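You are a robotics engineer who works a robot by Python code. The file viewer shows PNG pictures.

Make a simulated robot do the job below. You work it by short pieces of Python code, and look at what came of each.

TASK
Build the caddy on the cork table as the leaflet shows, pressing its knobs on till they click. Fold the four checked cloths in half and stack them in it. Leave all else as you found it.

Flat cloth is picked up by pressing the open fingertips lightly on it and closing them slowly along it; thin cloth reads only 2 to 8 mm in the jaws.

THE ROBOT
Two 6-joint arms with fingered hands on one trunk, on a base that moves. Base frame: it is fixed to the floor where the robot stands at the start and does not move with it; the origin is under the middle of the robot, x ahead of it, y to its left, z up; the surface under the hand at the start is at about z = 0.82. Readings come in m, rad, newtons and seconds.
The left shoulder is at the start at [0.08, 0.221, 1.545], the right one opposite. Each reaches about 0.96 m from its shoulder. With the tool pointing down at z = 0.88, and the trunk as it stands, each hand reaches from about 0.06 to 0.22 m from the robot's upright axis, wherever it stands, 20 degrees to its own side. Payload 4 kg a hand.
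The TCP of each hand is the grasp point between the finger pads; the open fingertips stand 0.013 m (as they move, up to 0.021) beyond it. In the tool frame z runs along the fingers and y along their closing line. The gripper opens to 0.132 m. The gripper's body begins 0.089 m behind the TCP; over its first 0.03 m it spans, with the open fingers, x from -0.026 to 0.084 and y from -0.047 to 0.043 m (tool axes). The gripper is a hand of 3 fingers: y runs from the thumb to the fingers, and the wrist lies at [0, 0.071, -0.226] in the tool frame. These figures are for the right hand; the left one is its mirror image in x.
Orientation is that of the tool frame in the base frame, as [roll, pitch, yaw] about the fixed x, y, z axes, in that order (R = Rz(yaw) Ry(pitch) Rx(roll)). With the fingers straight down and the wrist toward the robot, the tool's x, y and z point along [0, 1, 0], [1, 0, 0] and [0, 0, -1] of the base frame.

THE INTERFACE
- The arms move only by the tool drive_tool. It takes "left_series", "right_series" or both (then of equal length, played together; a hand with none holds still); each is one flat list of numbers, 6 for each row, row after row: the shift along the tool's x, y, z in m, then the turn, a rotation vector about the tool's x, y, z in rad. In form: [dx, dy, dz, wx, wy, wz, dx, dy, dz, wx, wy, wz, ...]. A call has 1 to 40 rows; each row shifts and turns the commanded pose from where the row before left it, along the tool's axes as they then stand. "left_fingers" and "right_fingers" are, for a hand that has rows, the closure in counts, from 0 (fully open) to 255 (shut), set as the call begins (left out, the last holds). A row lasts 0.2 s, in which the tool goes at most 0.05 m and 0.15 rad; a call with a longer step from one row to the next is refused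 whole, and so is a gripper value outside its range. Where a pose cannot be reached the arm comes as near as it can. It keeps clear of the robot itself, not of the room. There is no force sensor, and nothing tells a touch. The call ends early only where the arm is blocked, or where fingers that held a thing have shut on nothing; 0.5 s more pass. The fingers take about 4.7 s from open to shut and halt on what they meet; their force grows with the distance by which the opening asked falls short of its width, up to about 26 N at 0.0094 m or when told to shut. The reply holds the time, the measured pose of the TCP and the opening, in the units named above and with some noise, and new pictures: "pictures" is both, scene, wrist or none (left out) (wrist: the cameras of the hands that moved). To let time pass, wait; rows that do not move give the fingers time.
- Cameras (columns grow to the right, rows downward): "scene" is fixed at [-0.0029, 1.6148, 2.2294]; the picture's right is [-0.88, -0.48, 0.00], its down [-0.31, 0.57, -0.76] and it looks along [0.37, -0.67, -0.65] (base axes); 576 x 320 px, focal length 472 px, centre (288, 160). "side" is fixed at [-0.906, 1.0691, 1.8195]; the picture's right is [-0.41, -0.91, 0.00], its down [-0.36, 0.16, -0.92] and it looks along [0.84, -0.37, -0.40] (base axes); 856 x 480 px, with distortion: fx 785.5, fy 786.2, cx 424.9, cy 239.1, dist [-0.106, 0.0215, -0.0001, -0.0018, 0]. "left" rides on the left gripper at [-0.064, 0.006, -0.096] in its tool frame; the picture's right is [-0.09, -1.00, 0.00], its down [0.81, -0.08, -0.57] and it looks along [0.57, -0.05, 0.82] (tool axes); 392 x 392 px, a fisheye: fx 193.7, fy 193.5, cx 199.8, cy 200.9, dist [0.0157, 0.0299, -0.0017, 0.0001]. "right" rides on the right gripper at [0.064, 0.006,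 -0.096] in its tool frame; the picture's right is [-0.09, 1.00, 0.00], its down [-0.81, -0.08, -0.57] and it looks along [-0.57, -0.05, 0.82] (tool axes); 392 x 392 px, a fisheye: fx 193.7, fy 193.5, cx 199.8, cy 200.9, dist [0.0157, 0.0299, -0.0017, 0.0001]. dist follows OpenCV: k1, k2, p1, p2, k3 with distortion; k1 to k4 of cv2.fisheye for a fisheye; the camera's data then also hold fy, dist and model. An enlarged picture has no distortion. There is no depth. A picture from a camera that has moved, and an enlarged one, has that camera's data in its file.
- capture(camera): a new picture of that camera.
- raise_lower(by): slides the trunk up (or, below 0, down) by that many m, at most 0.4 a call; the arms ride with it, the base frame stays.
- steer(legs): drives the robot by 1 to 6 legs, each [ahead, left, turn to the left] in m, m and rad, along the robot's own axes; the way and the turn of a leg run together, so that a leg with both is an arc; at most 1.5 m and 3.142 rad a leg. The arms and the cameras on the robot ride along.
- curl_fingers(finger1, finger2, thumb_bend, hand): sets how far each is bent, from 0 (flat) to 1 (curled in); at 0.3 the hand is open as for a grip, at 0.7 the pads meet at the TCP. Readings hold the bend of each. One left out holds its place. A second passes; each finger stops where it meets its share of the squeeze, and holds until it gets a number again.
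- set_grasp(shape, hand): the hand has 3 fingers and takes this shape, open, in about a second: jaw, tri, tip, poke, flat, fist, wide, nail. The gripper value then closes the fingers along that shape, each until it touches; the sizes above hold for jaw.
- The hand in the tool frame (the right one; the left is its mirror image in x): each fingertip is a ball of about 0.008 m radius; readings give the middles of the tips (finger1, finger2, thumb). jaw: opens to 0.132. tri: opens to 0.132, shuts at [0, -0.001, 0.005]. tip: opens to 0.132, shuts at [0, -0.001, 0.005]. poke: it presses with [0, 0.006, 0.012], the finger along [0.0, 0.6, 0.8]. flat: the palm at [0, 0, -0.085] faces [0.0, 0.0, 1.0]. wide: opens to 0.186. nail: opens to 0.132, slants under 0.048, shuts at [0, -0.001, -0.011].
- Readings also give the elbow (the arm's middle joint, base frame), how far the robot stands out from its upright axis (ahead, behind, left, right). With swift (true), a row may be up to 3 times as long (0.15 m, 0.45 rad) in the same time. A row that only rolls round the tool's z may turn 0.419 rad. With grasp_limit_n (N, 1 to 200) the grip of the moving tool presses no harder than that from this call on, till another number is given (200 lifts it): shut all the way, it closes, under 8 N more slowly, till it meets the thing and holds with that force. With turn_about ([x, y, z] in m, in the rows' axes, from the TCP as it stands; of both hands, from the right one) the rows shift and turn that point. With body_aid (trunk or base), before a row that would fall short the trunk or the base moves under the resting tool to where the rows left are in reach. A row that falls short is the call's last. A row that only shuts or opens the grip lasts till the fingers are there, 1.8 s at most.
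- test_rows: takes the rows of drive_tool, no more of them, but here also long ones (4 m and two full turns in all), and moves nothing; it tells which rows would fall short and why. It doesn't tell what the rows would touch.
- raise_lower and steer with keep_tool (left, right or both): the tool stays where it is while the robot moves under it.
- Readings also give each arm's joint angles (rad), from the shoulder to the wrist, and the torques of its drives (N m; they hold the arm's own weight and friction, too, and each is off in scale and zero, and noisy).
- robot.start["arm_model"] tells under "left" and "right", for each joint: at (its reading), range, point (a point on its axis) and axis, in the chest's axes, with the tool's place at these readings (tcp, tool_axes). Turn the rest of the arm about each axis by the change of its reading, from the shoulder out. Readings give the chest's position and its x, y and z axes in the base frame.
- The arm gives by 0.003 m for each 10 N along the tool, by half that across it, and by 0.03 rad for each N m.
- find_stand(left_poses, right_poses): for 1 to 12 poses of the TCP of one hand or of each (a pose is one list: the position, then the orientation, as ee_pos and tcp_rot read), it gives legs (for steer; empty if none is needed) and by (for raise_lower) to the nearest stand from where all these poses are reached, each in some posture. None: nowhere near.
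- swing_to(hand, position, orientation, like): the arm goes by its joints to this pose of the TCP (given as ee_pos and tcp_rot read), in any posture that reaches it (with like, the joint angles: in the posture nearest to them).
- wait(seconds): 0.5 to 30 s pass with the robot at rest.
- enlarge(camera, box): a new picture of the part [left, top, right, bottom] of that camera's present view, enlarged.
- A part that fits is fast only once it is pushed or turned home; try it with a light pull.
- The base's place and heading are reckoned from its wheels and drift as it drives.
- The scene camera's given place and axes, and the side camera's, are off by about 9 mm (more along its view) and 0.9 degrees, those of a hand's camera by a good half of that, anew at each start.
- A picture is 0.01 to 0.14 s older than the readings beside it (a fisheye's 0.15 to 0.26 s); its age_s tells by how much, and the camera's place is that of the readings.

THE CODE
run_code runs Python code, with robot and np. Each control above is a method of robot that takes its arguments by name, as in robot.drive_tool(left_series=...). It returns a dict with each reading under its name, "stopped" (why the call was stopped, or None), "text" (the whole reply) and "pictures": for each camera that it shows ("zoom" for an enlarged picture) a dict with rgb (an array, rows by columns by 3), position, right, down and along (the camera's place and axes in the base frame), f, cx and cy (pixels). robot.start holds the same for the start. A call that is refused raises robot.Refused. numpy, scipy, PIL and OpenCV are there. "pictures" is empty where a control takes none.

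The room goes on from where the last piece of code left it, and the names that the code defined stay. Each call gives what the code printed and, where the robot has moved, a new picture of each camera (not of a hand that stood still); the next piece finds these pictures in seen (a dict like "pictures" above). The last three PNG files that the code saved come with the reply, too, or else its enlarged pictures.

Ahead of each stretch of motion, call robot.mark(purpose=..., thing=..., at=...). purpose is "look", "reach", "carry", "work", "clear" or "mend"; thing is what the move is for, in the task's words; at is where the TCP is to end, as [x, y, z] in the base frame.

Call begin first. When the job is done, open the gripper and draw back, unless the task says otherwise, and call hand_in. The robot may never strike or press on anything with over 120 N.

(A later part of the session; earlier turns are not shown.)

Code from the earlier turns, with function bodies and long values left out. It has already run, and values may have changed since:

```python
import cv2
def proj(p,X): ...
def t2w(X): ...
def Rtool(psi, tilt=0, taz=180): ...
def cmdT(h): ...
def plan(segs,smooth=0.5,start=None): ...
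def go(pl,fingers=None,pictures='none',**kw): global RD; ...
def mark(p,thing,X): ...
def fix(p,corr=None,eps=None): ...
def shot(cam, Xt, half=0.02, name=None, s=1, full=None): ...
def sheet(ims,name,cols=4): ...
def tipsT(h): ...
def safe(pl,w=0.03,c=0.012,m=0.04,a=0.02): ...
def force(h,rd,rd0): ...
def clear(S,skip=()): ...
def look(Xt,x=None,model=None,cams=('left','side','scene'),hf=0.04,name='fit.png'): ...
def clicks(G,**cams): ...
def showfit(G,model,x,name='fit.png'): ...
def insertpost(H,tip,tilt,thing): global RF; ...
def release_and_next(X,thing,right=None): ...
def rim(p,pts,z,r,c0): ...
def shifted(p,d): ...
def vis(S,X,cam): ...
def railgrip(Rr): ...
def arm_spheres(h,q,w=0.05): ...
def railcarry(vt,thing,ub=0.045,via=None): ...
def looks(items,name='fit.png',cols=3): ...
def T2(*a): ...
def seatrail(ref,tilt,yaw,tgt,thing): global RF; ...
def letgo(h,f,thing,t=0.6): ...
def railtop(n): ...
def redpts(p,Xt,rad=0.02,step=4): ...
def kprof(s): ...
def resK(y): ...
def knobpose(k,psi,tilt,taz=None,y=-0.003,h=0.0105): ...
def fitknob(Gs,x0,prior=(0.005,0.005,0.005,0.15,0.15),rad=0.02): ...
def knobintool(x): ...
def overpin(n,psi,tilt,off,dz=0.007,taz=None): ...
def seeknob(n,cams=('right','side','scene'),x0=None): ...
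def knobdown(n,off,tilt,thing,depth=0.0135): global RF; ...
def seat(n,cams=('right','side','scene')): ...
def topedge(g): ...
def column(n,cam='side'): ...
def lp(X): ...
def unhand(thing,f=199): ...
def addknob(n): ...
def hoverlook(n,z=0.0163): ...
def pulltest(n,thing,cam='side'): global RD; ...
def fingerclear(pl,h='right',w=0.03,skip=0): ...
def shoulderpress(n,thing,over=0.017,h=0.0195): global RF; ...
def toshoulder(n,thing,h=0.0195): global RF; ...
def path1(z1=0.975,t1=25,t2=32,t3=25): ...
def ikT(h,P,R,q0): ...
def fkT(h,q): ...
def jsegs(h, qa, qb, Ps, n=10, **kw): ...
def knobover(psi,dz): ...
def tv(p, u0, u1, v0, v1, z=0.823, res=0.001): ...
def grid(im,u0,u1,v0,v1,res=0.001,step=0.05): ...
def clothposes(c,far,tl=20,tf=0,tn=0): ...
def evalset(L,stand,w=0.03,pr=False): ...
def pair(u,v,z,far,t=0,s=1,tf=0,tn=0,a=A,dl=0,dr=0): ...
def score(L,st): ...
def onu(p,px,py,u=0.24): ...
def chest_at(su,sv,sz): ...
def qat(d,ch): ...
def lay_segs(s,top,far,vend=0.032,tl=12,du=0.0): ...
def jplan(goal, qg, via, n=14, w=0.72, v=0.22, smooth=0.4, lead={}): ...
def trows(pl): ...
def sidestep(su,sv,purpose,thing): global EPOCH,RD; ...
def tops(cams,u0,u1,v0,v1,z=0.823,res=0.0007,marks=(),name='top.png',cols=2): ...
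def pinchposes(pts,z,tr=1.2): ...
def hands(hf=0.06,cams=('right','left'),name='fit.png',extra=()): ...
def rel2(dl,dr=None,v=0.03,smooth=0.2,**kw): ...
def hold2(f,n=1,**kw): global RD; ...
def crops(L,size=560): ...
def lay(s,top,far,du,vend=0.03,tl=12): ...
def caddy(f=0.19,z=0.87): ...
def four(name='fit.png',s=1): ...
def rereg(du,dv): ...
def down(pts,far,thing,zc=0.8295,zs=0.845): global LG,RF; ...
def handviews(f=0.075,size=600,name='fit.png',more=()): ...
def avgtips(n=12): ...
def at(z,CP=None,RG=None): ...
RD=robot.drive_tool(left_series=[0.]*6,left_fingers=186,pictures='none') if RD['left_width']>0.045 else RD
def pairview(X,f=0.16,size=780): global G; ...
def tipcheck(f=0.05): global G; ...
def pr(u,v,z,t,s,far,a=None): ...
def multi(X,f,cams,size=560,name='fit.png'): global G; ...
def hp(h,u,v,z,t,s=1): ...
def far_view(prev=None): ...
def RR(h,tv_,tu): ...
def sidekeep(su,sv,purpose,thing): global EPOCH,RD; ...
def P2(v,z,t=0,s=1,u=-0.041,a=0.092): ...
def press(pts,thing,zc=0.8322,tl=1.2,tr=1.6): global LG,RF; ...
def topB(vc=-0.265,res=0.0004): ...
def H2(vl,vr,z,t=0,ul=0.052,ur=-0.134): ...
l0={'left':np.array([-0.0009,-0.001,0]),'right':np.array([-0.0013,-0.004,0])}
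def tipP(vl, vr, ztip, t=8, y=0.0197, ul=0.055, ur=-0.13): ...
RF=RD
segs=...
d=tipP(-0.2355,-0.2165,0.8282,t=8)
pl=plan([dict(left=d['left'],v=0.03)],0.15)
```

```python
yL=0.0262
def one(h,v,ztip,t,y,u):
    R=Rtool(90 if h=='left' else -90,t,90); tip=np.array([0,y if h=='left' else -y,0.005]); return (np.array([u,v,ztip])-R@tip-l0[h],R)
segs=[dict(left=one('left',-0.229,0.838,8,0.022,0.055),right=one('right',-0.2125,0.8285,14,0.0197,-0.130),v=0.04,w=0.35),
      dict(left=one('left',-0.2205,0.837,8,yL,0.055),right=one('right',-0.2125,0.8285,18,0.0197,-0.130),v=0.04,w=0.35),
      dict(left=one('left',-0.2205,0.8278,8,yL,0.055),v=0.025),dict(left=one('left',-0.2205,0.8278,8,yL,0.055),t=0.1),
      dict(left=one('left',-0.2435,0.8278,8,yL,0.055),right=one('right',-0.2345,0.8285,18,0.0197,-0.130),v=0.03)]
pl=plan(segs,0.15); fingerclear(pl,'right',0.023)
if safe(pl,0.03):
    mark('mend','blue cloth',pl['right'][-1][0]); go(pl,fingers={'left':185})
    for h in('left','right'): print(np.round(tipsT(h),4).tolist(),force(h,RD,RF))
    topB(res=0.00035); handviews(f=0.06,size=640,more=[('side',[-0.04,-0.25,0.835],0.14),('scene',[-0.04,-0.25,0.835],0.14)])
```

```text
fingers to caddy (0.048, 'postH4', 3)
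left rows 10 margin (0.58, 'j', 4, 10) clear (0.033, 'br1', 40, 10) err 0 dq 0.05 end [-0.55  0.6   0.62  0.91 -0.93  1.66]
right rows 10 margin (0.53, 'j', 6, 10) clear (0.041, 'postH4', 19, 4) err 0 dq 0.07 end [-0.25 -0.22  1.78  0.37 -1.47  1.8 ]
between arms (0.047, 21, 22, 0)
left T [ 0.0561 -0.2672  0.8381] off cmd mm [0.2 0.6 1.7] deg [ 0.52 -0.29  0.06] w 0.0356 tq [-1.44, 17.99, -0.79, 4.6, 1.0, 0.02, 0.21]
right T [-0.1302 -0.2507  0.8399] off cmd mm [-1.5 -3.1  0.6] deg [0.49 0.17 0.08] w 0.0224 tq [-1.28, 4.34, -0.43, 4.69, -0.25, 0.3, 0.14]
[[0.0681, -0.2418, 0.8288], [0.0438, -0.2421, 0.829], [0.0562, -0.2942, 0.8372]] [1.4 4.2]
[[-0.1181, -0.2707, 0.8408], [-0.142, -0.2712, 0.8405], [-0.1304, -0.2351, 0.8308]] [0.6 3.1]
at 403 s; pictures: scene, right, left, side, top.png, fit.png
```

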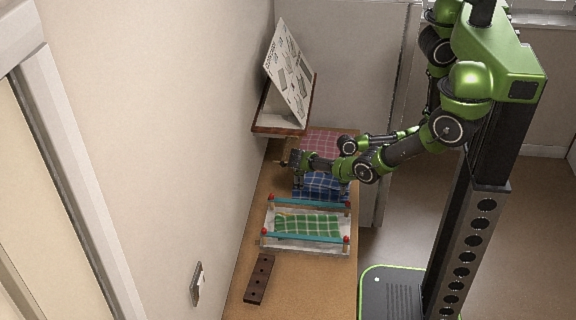

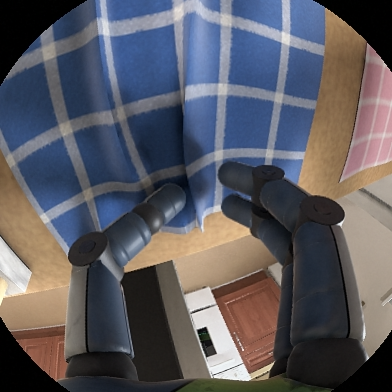

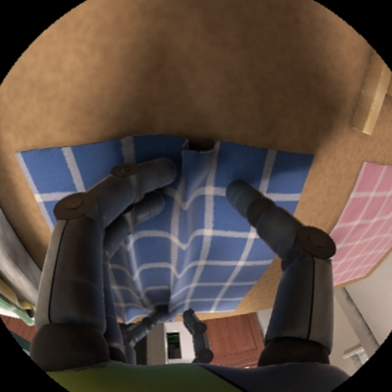

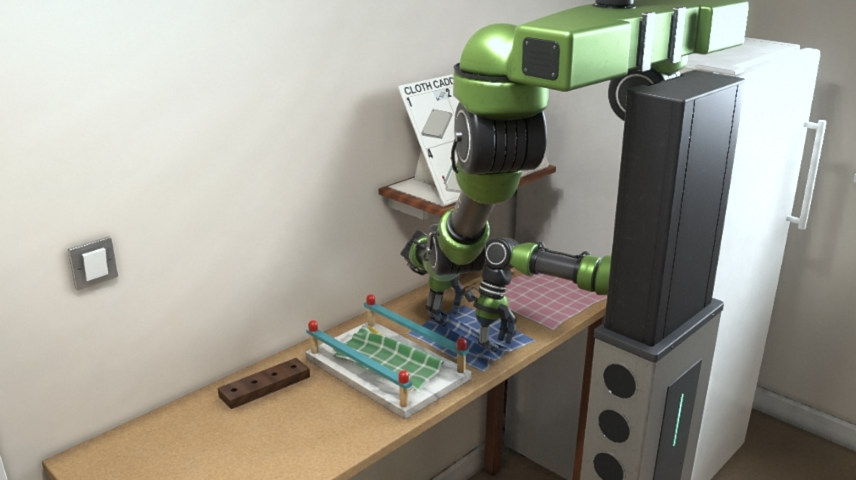

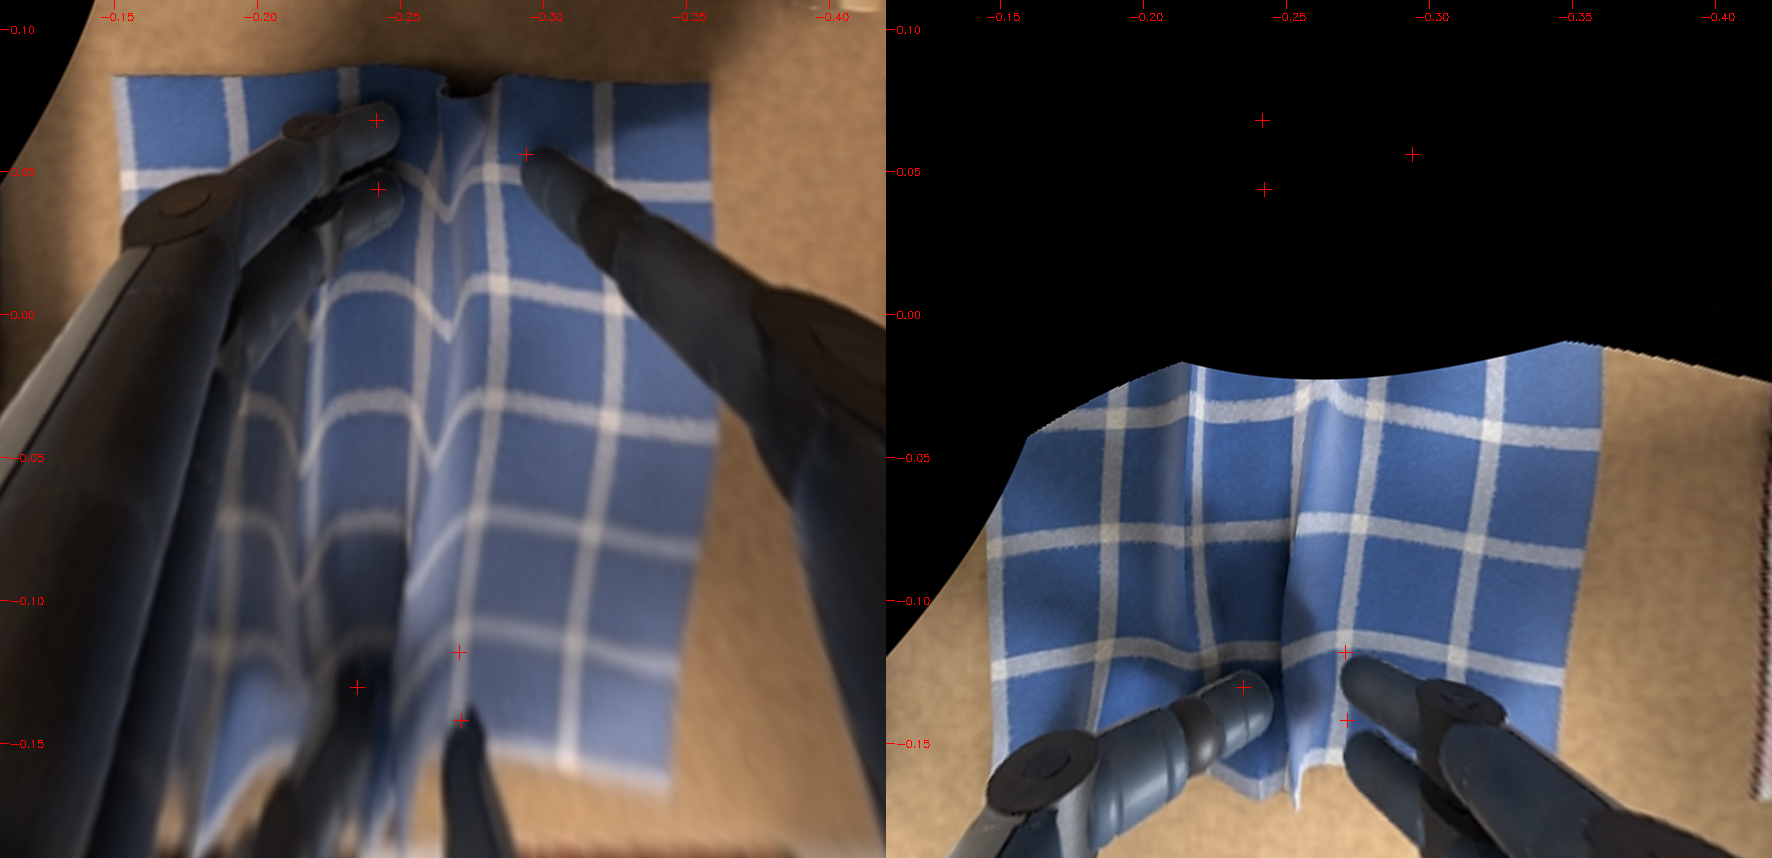

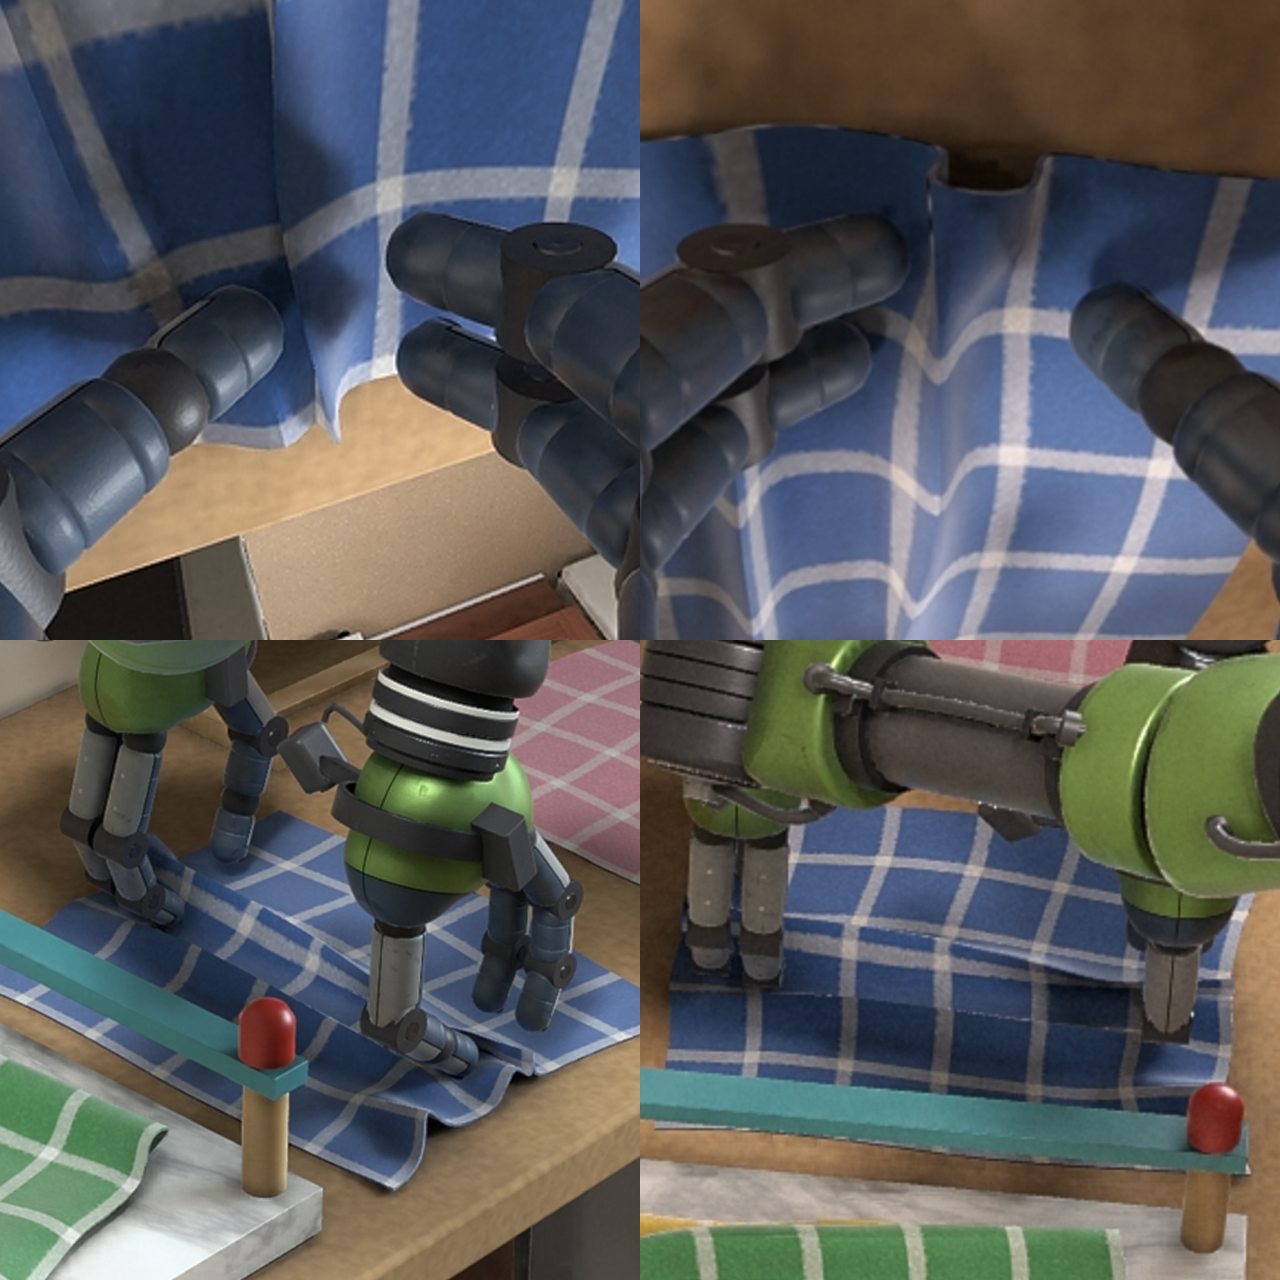

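```python
def section(cam,u0,v0,v1,z0=0.812,z1=0.865,res=0.00012,X=None):
    g=shot(cam,np.array([u0,(v0+v1)/2,0.83]),(v1-v0)/2*1.15,s=2); q=fix(g)
    Zz,V=np.meshgrid(np.arange(z1,z0,-res),np.arange(v1,v0,-res),indexing='ij')
    Xw=t2w(np.stack([np.full_like(V,u0),V,Zz],-1).reshape(-1,3)); uv=proj(q,Xw).reshape(*V.shape,2).astype(np.float32)
    im=cv2.remap(g['rgb'],uv[...,0],uv[...,1],cv2.INTER_CUBIC)
    im=np.clip(im.astype(float)*1.5,0,255).astype(np.uint8)
    for z in np.arange(0.82,z1,0.01):
        r=int((z1-z)/res); cv2.line(im,(0,r),(25,r),(255,0,0),1); cv2.putText(im,f'{z:.2f}',(27,r+4),0,0.45,(255,0,0),1)
    for v in np.arange(np.ceil(v0*100)/100,v1,0.01):
        c=int((v1-v)/res); cv2.line(im,(c,0),(c,12),(255,0,0),1); cv2.putText(im,f'{v:.2f}',(c-20,26),0,0.4,(255,0,0),1)
    return im
sheet([section('left',0.007,-0.33,-0.17),section('left',-0.033,-0.33,-0.17),section('left',-0.074,-0.33,-0.17)],'fit.png',1)
```

```text
at 403 s; pictures: fit.png
```

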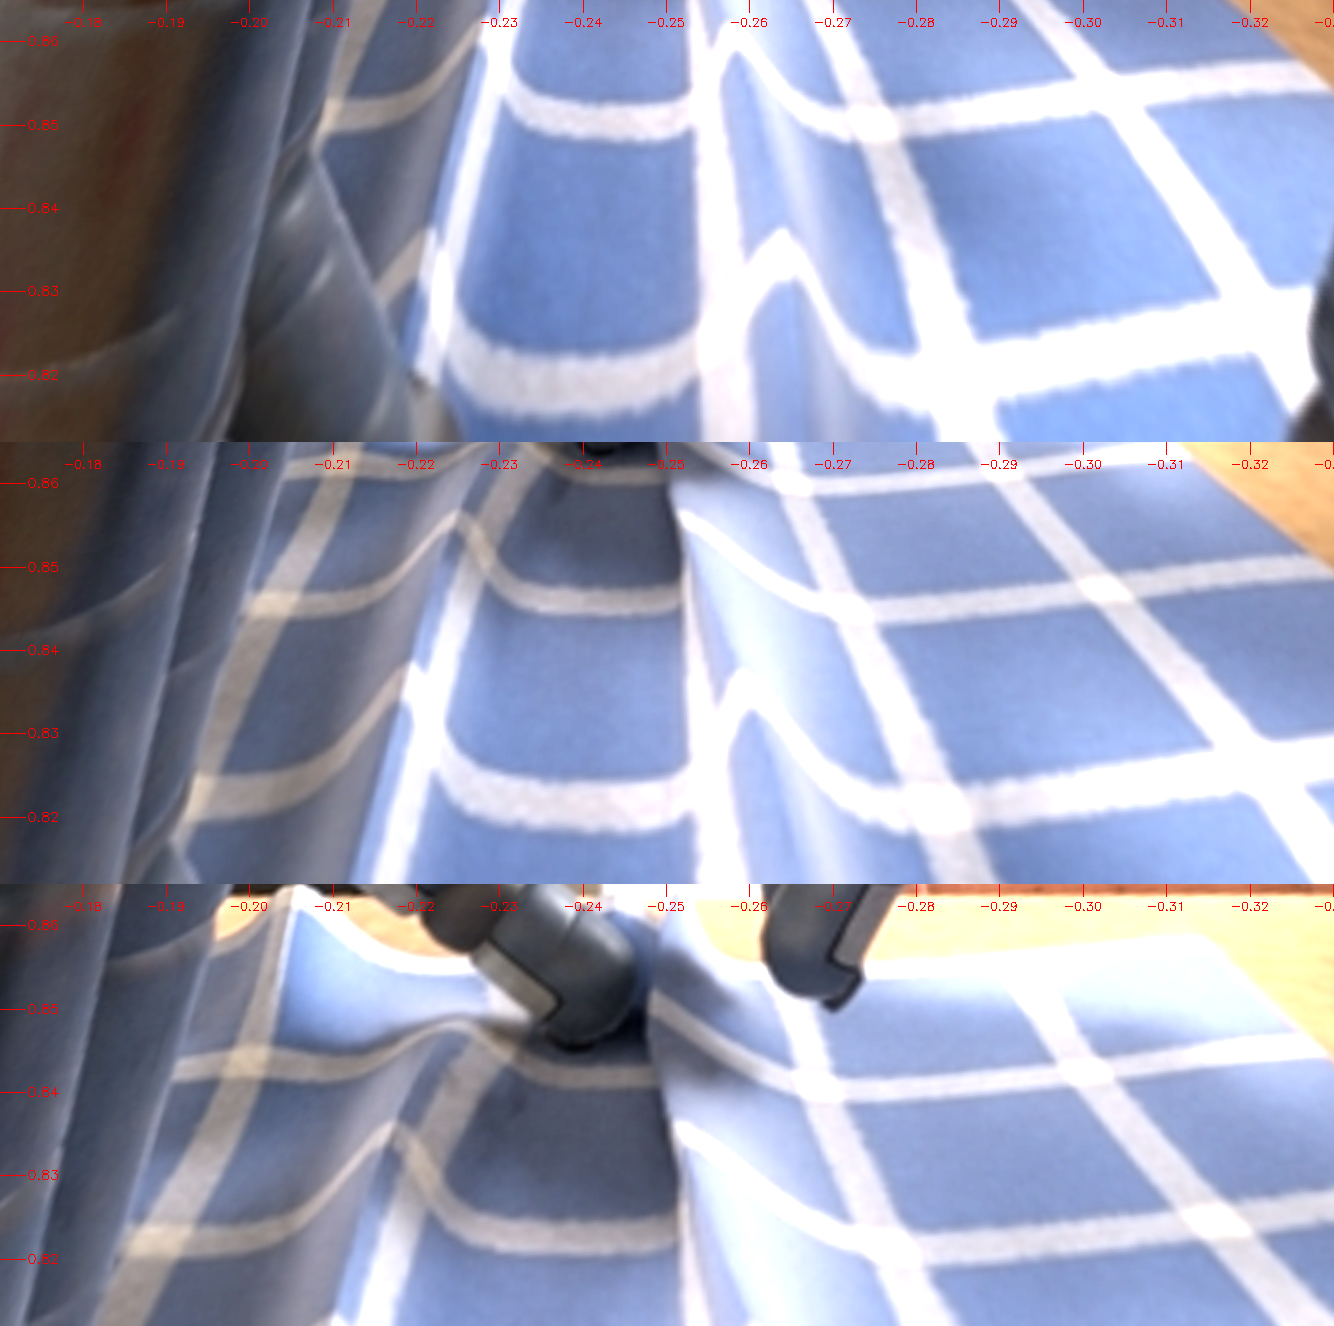

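```python
def both(vl,vr,z,tr=13): return dict(left=one('left',vl,z,8,yL,0.055),right=one('right',vr,z+0.0003,tr,yL,-0.130))
segs=[dict(left=one('left',-0.240,0.838,8,yL,0.055),right=one('right',-0.233,0.839,16,0.022,-0.130),v=0.04,w=0.35),
      dict(both(-0.2295,-0.2215,0.838),v=0.04,w=0.35),dict(both(-0.2295,-0.2215,0.8275),v=0.025),dict(both(-0.2295,-0.2215,0.8275),t=0.1),
      dict(both(-0.2545,-0.2465,0.8275),v=0.03)]
pl=plan(segs,0.15); fingerclear(pl,'right',0.036)
if safe(pl,0.036):
    mark('mend','blue cloth',pl['right'][-1][0]); go(pl,fingers={'left':185,'right':185})
    for h in('left','right'): print(np.round(tipsT(h),4).tolist(),force(h,RD,RF))
    topB(res=0.00035); handviews(f=0.06,size=640,more=[('side',[-0.04,-0.25,0.835],0.14),('scene',[-0.04,-0.25,0.835],0.14)])
```

```text
fingers to caddy (0.064, 'postH4', 4)
left rows 11 margin (0.52, 'j', 4, 11) clear (0.026, 'br1', 40, 11) err 0 dq 0.06 end [-0.57  0.64  0.55  0.93 -0.9   1.65]
right rows 11 margin (0.5, 'j', 6, 2) clear (0.063, 'postH4', 19, 0) err 0 dq 0.04 end [-0.12 -0.24  1.8   0.47 -1.51  1.67]
between arms (0.046, 21, 22, 3)
left T [ 0.0563 -0.2785  0.8381] off cmd mm [0.4 0.3 2. ] deg [ 0.52 -0.17  0.  ] w 0.0346 tq [-0.7, 15.9, -0.83, 4.13, 0.87, -0.1, 0.13]
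right T [-0.1296 -0.2699  0.8401] off cmd mm [-0.9 -2.9  1.5] deg [0.48 0.12 0.14] w 0.0362 tq [-1.08, 3.34, -0.42, 4.44, -0.56, 0.23, 0.18]
[[0.0682, -0.2615, 0.8321], [0.0445, -0.2513, 0.8303], [0.0564, -0.3055, 0.8372]] [4.8 5.5]
[[-0.1167, -0.2961, 0.8411], [-0.1418, -0.2969, 0.8406], [-0.1295, -0.2462, 0.8298]] [4.1 3.8]
at 406 s; pictures: scene, right, left, side, top.png, fit.png
```

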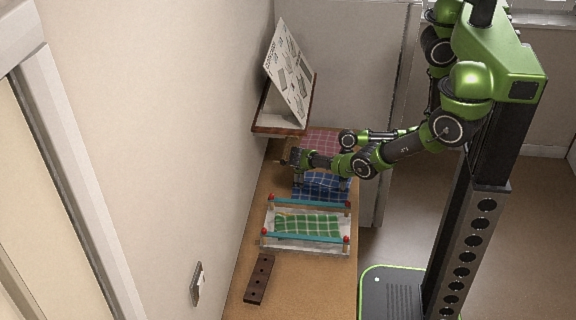

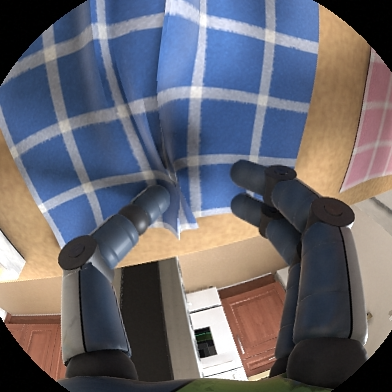

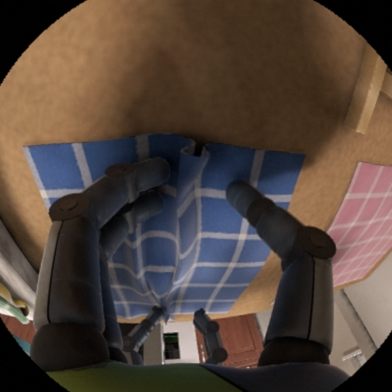

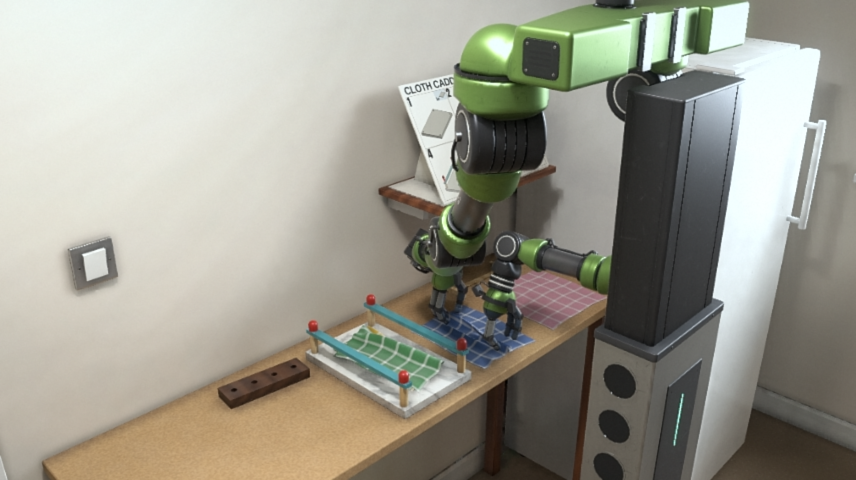

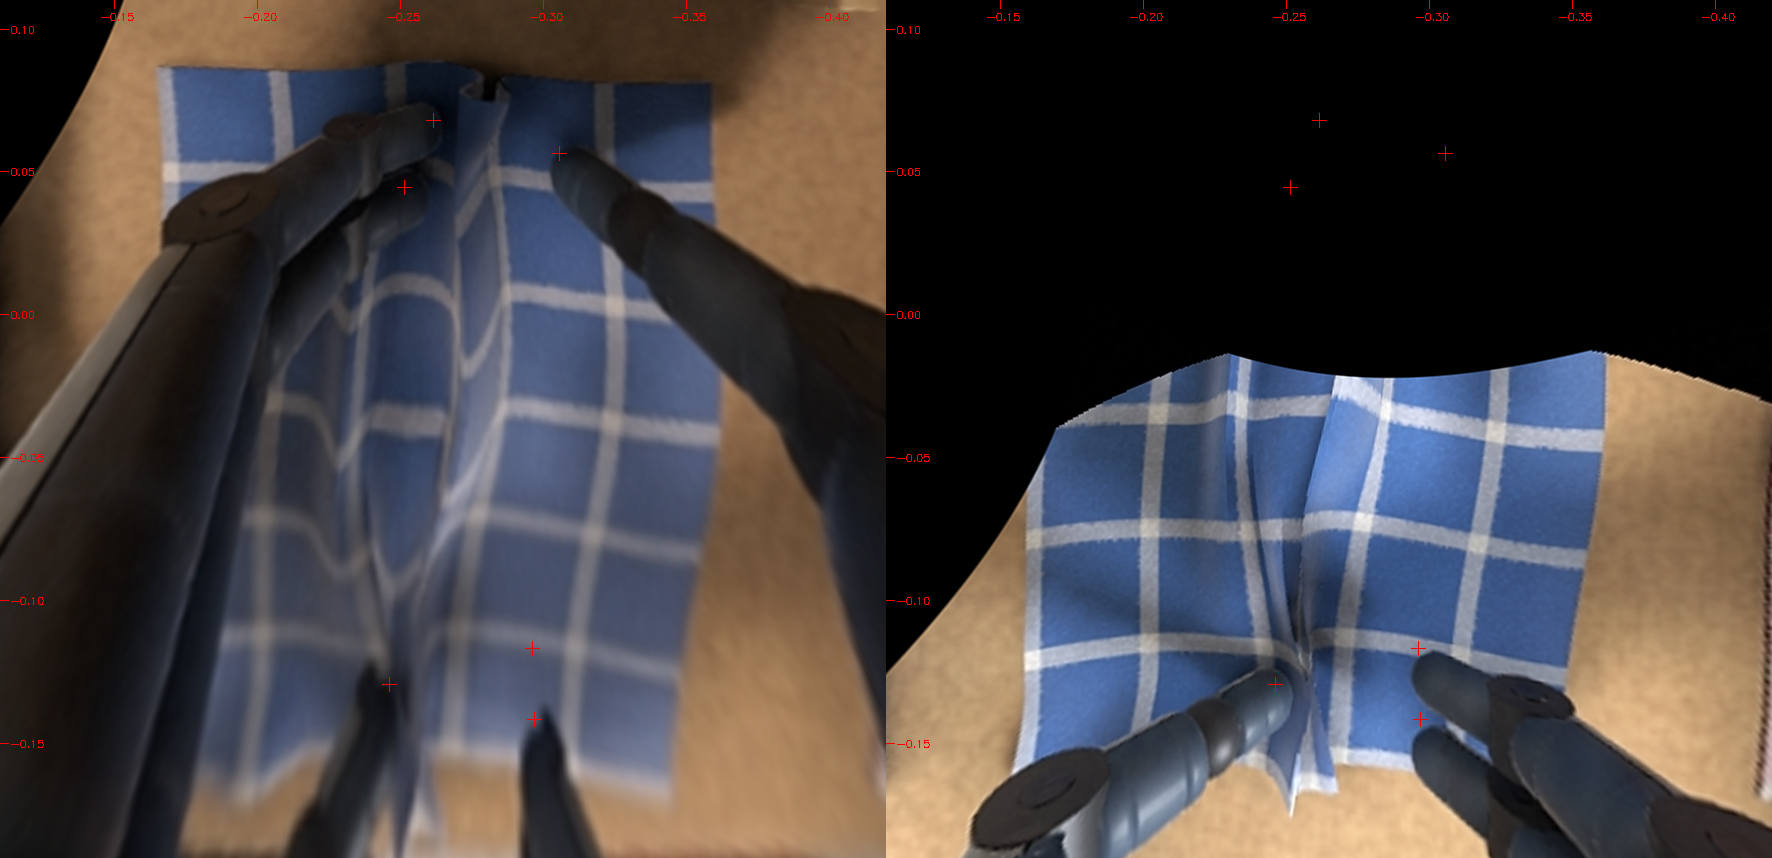

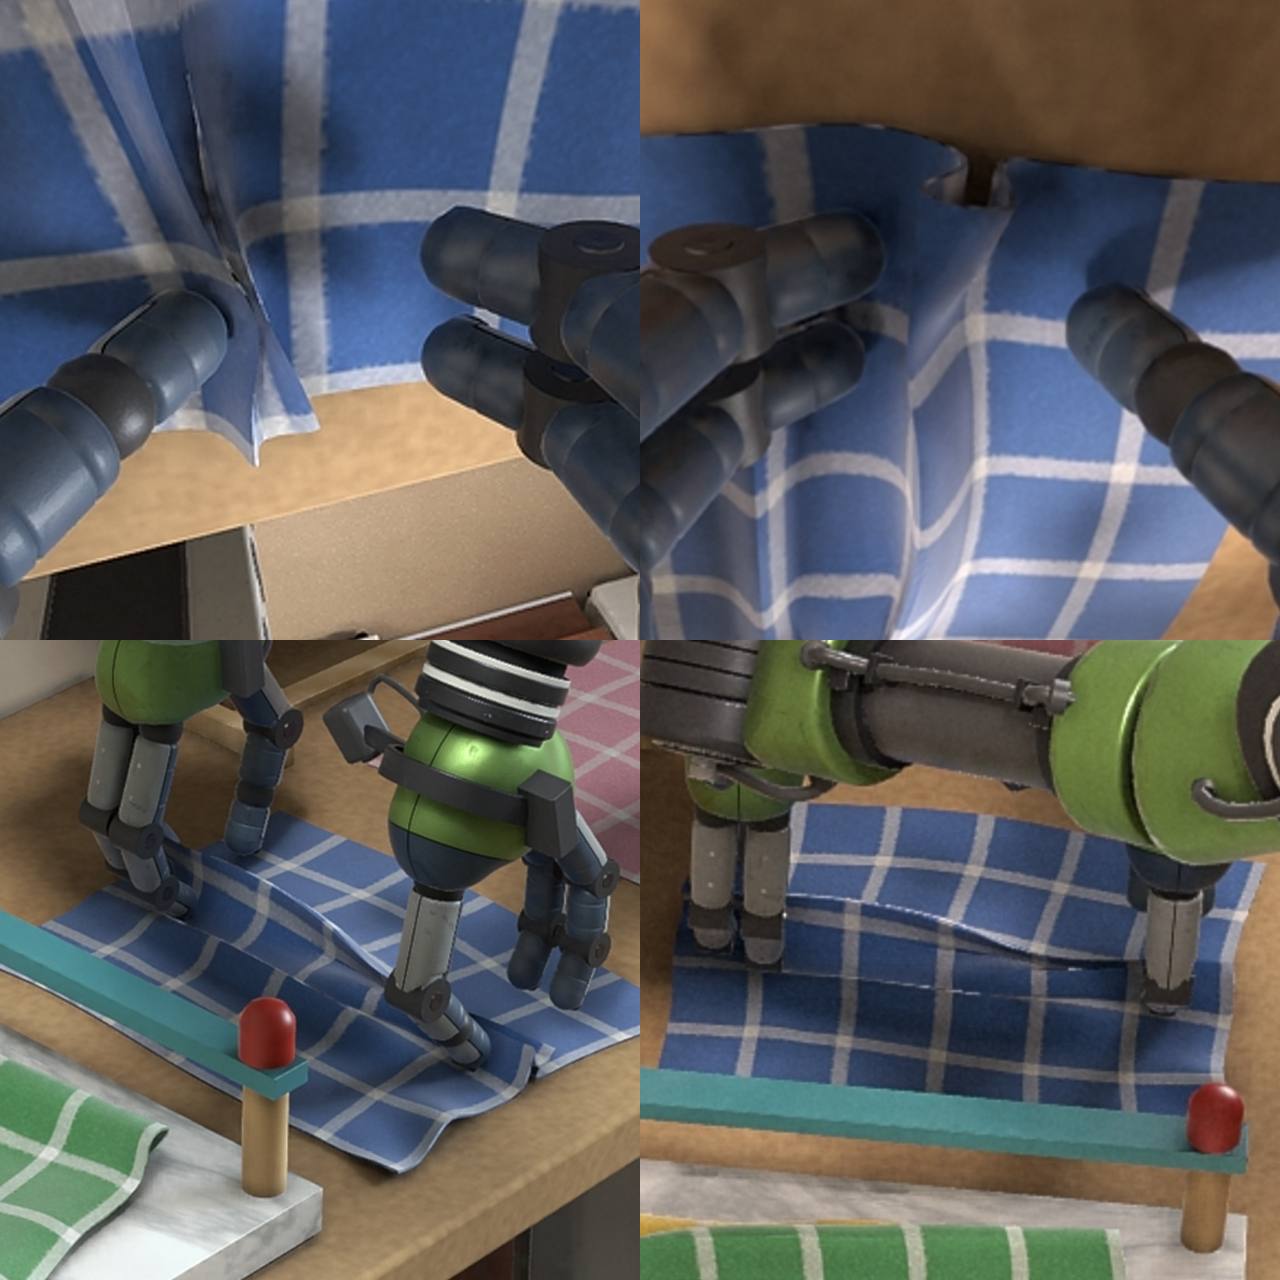

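```python
d={'left':(np.array([0.0555,-0.2735,0.8338])-l0['left'],Rtool(90,5,90)),'right':(np.array([-0.130,-0.2575,0.8338])-l0['right']*[1,0.8,1],Rtool(-90,5,90))}
pl=plan([dict(d,t=1.2),dict(d,t=0.6)],0.2)
if safe(pl,0.02):
    mark('work','blue cloth',pl['right'][-1][0]); go(pl,fingers={'left':255,'right':255},grasp_limit_n=12)
    for h in('left','right'): print(np.round(tipsT(h),4).tolist(),force(h,RD,RF))
    topB(res=0.00035); handviews(f=0.06,size=640,more=[('side',[-0.04,-0.25,0.835],0.14),('scene',[-0.04,-0.25,0.835],0.14)])
```

```text
left rows 10 margin (0.5, 'j', 4, 5) clear (0.022, 'br1', 40, 7) err 0 dq 0.01 end [-0.57  0.65  0.53  0.86 -0.9   1.69]
right rows 10 margin (0.5, 'j', 6, 0) clear (0.087, 'table', 19, 0) err 0 dq 0.02 end [-0.05 -0.24  1.77  0.61 -1.51  1.58]
between arms (0.046, 21, 22, 0)
left T [ 0.0561 -0.2729  0.8353] off cmd mm [-0.3 -0.4  1.5] deg [ 0.1  -0.17 -0.11] w 0.0028 tq [-0.12, 16.44, -0.99, 3.85, 0.33, -0.14, 0.15]
right T [-0.1291 -0.2577  0.8363] off cmd mm [-0.4 -3.4  2.5] deg [0.1  0.17 0.14] w 0.0 tq [-0.9, 3.12, -0.32, 2.8, -0.27, 0.23, 0.13]
[[0.0679, -0.2642, 0.8291], [0.0444, -0.2566, 0.8306], [0.0565, -0.2751, 0.8325]] [4.  6.4]
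[[-0.1175, -0.2639, 0.8314], [-0.1414, -0.264, 0.8315], [-0.1292, -0.2497, 0.8316]] [4.9 8.6]
at 408 s; pictures: scene, right, left, side, top.png, fit.png
```

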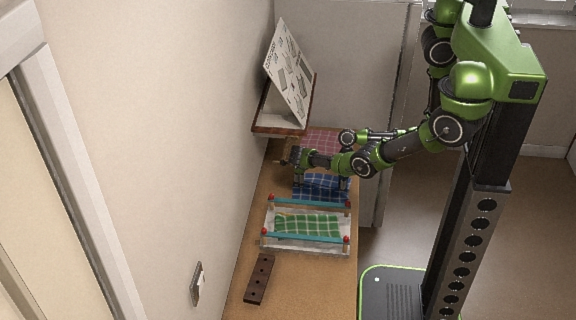

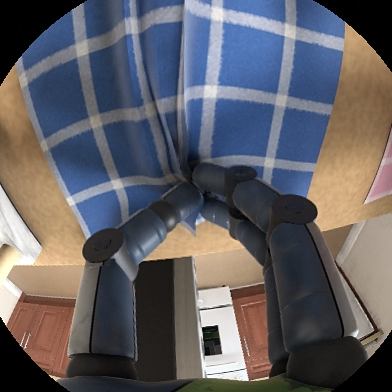

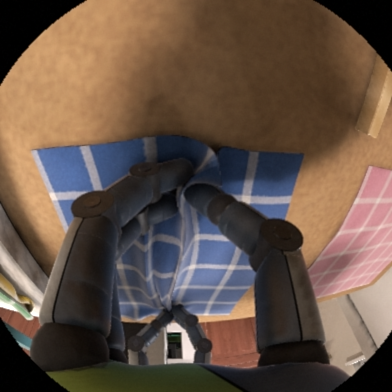

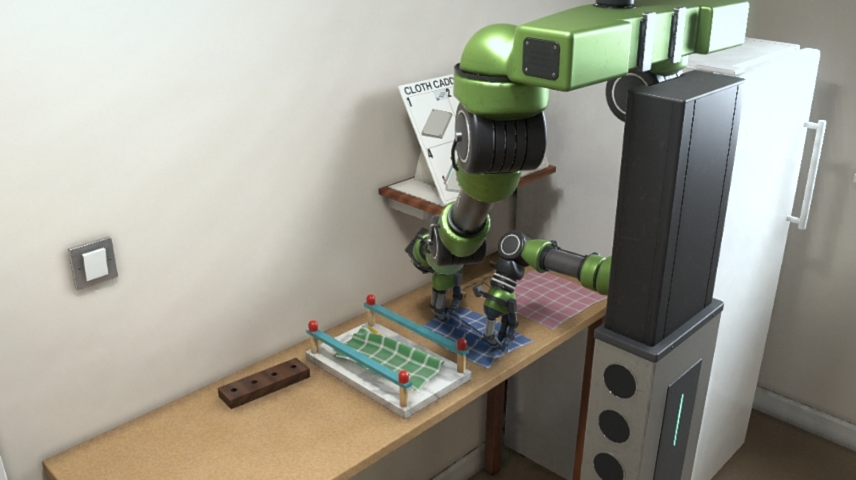

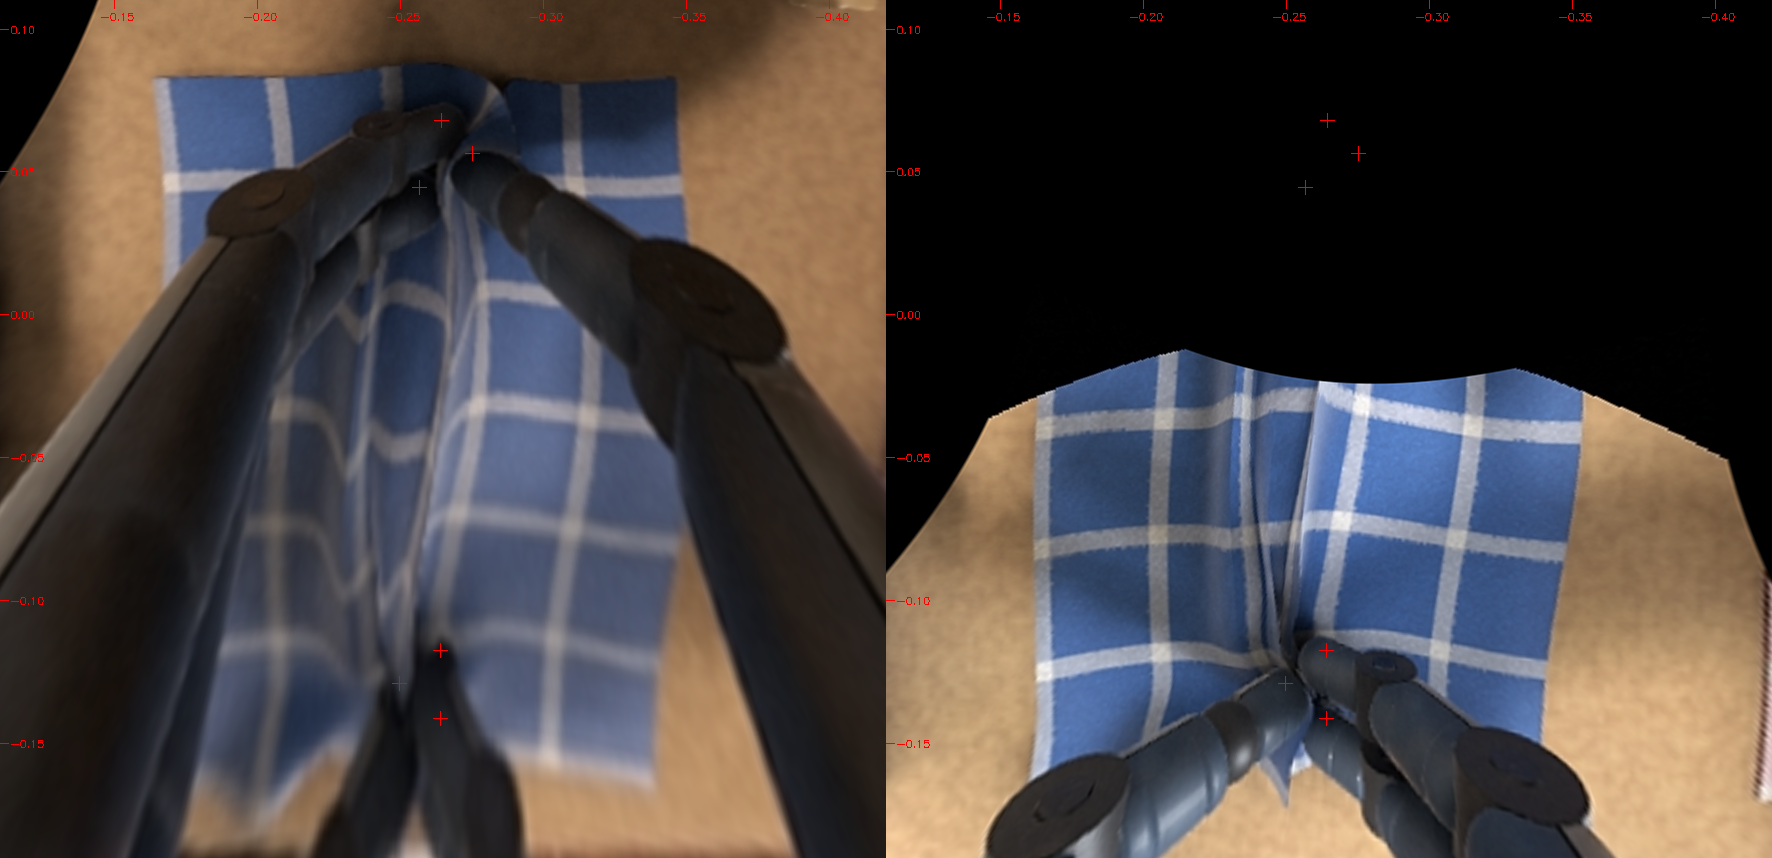

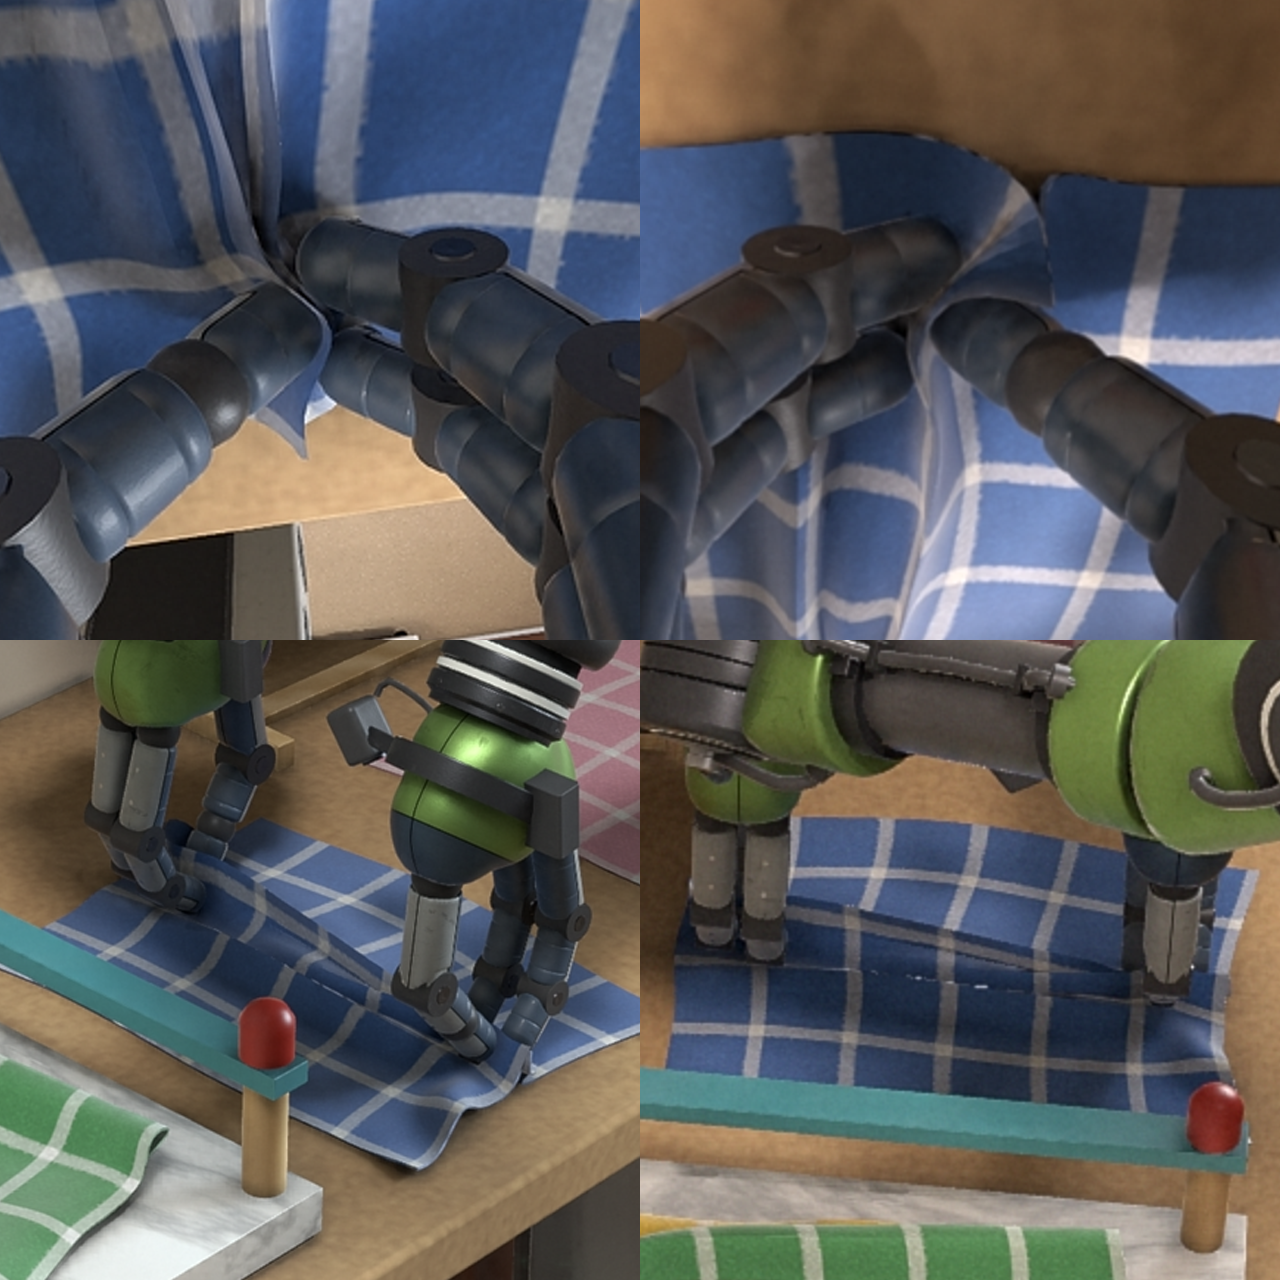

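```python
a=0.0930
def Q2(u,v,z,t,s=1,dv=0,a=None):
    d=pair(u,v,z,'left',t,s,a=a or AA); return {h:(d[h][0]-l0[h]+[0,dv if h=='left' else -dv,0],d[h][1]) for h in d}
AA=0.0930
segs=[dict(Q2(-0.0365,-0.255,0.852,7,dv=-0.006),v=0.05),dict(Q2(-0.0365,-0.222,0.888,8,dv=-0.003),v=0.07),dict(Q2(-0.0365,-0.19,0.93,8),v=0.08),dict(Q2(-0.03,-0.16,0.975,6),v=0.08)]
pl=plan(segs,0.3); fingerclear(pl,'right',0.005)
if safe(pl,0.005):
    mark('work','blue cloth',pl['right'][-1][0]); go(pl); print(RD['left_fingertips'],RD['right_fingertips'])
    handviews(f=0.09,size=700,more=[('side',[-0.03,-0.16,0.9],0.17),('scene',[-0.03,-0.16,0.9],0.17)])
```

```text
fingers to caddy (0.035, 'postH4', 9)
left rows 15 margin (0.49, 'j', 4, 0) clear (0.021, 'shelf', 44, 4) err 0 dq 0.09 end [-0.37  0.37  1.42  0.74 -1.46  1.99]
right rows 15 margin (0.31, 'j', 6, 15) clear (0.071, 'postH4', 19, 7) err 0 dq 0.04 end [-0.38 -0.14  2.1   0.55 -1.69  2.09]
between arms (0.047, 21, 22, 0)
left T [ 0.0624 -0.1595  0.9745] off cmd mm [-1.5 -0.5 -0.5] deg [ 0.01 -0.11 -0.06] w 0.0004 tq [0.48, 16.77, -0.41, 6.69, 0.43, 0.25, 0.07]
right T [-0.1226 -0.1601  0.9747] off cmd mm [-0.9 -4.1 -0.3] deg [-0.11  0.29  0.03] w 0.0 tq [-1.65, 7.08, -0.31, 5.67, 0.36, 0.24, 0.21]
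[[-0.0123, 0.0091, 0.0061], [0.0119, 0.0157, 0.0032], [-0.0007, -0.0005, 0.0025]] [[0.0116, 0.0058, 0.0054], [-0.0123, 0.0059, 0.0054], [-0.0001, -0.0083, 0.004]]
at 412 s; pictures: scene, right, left, side, fit.png
```

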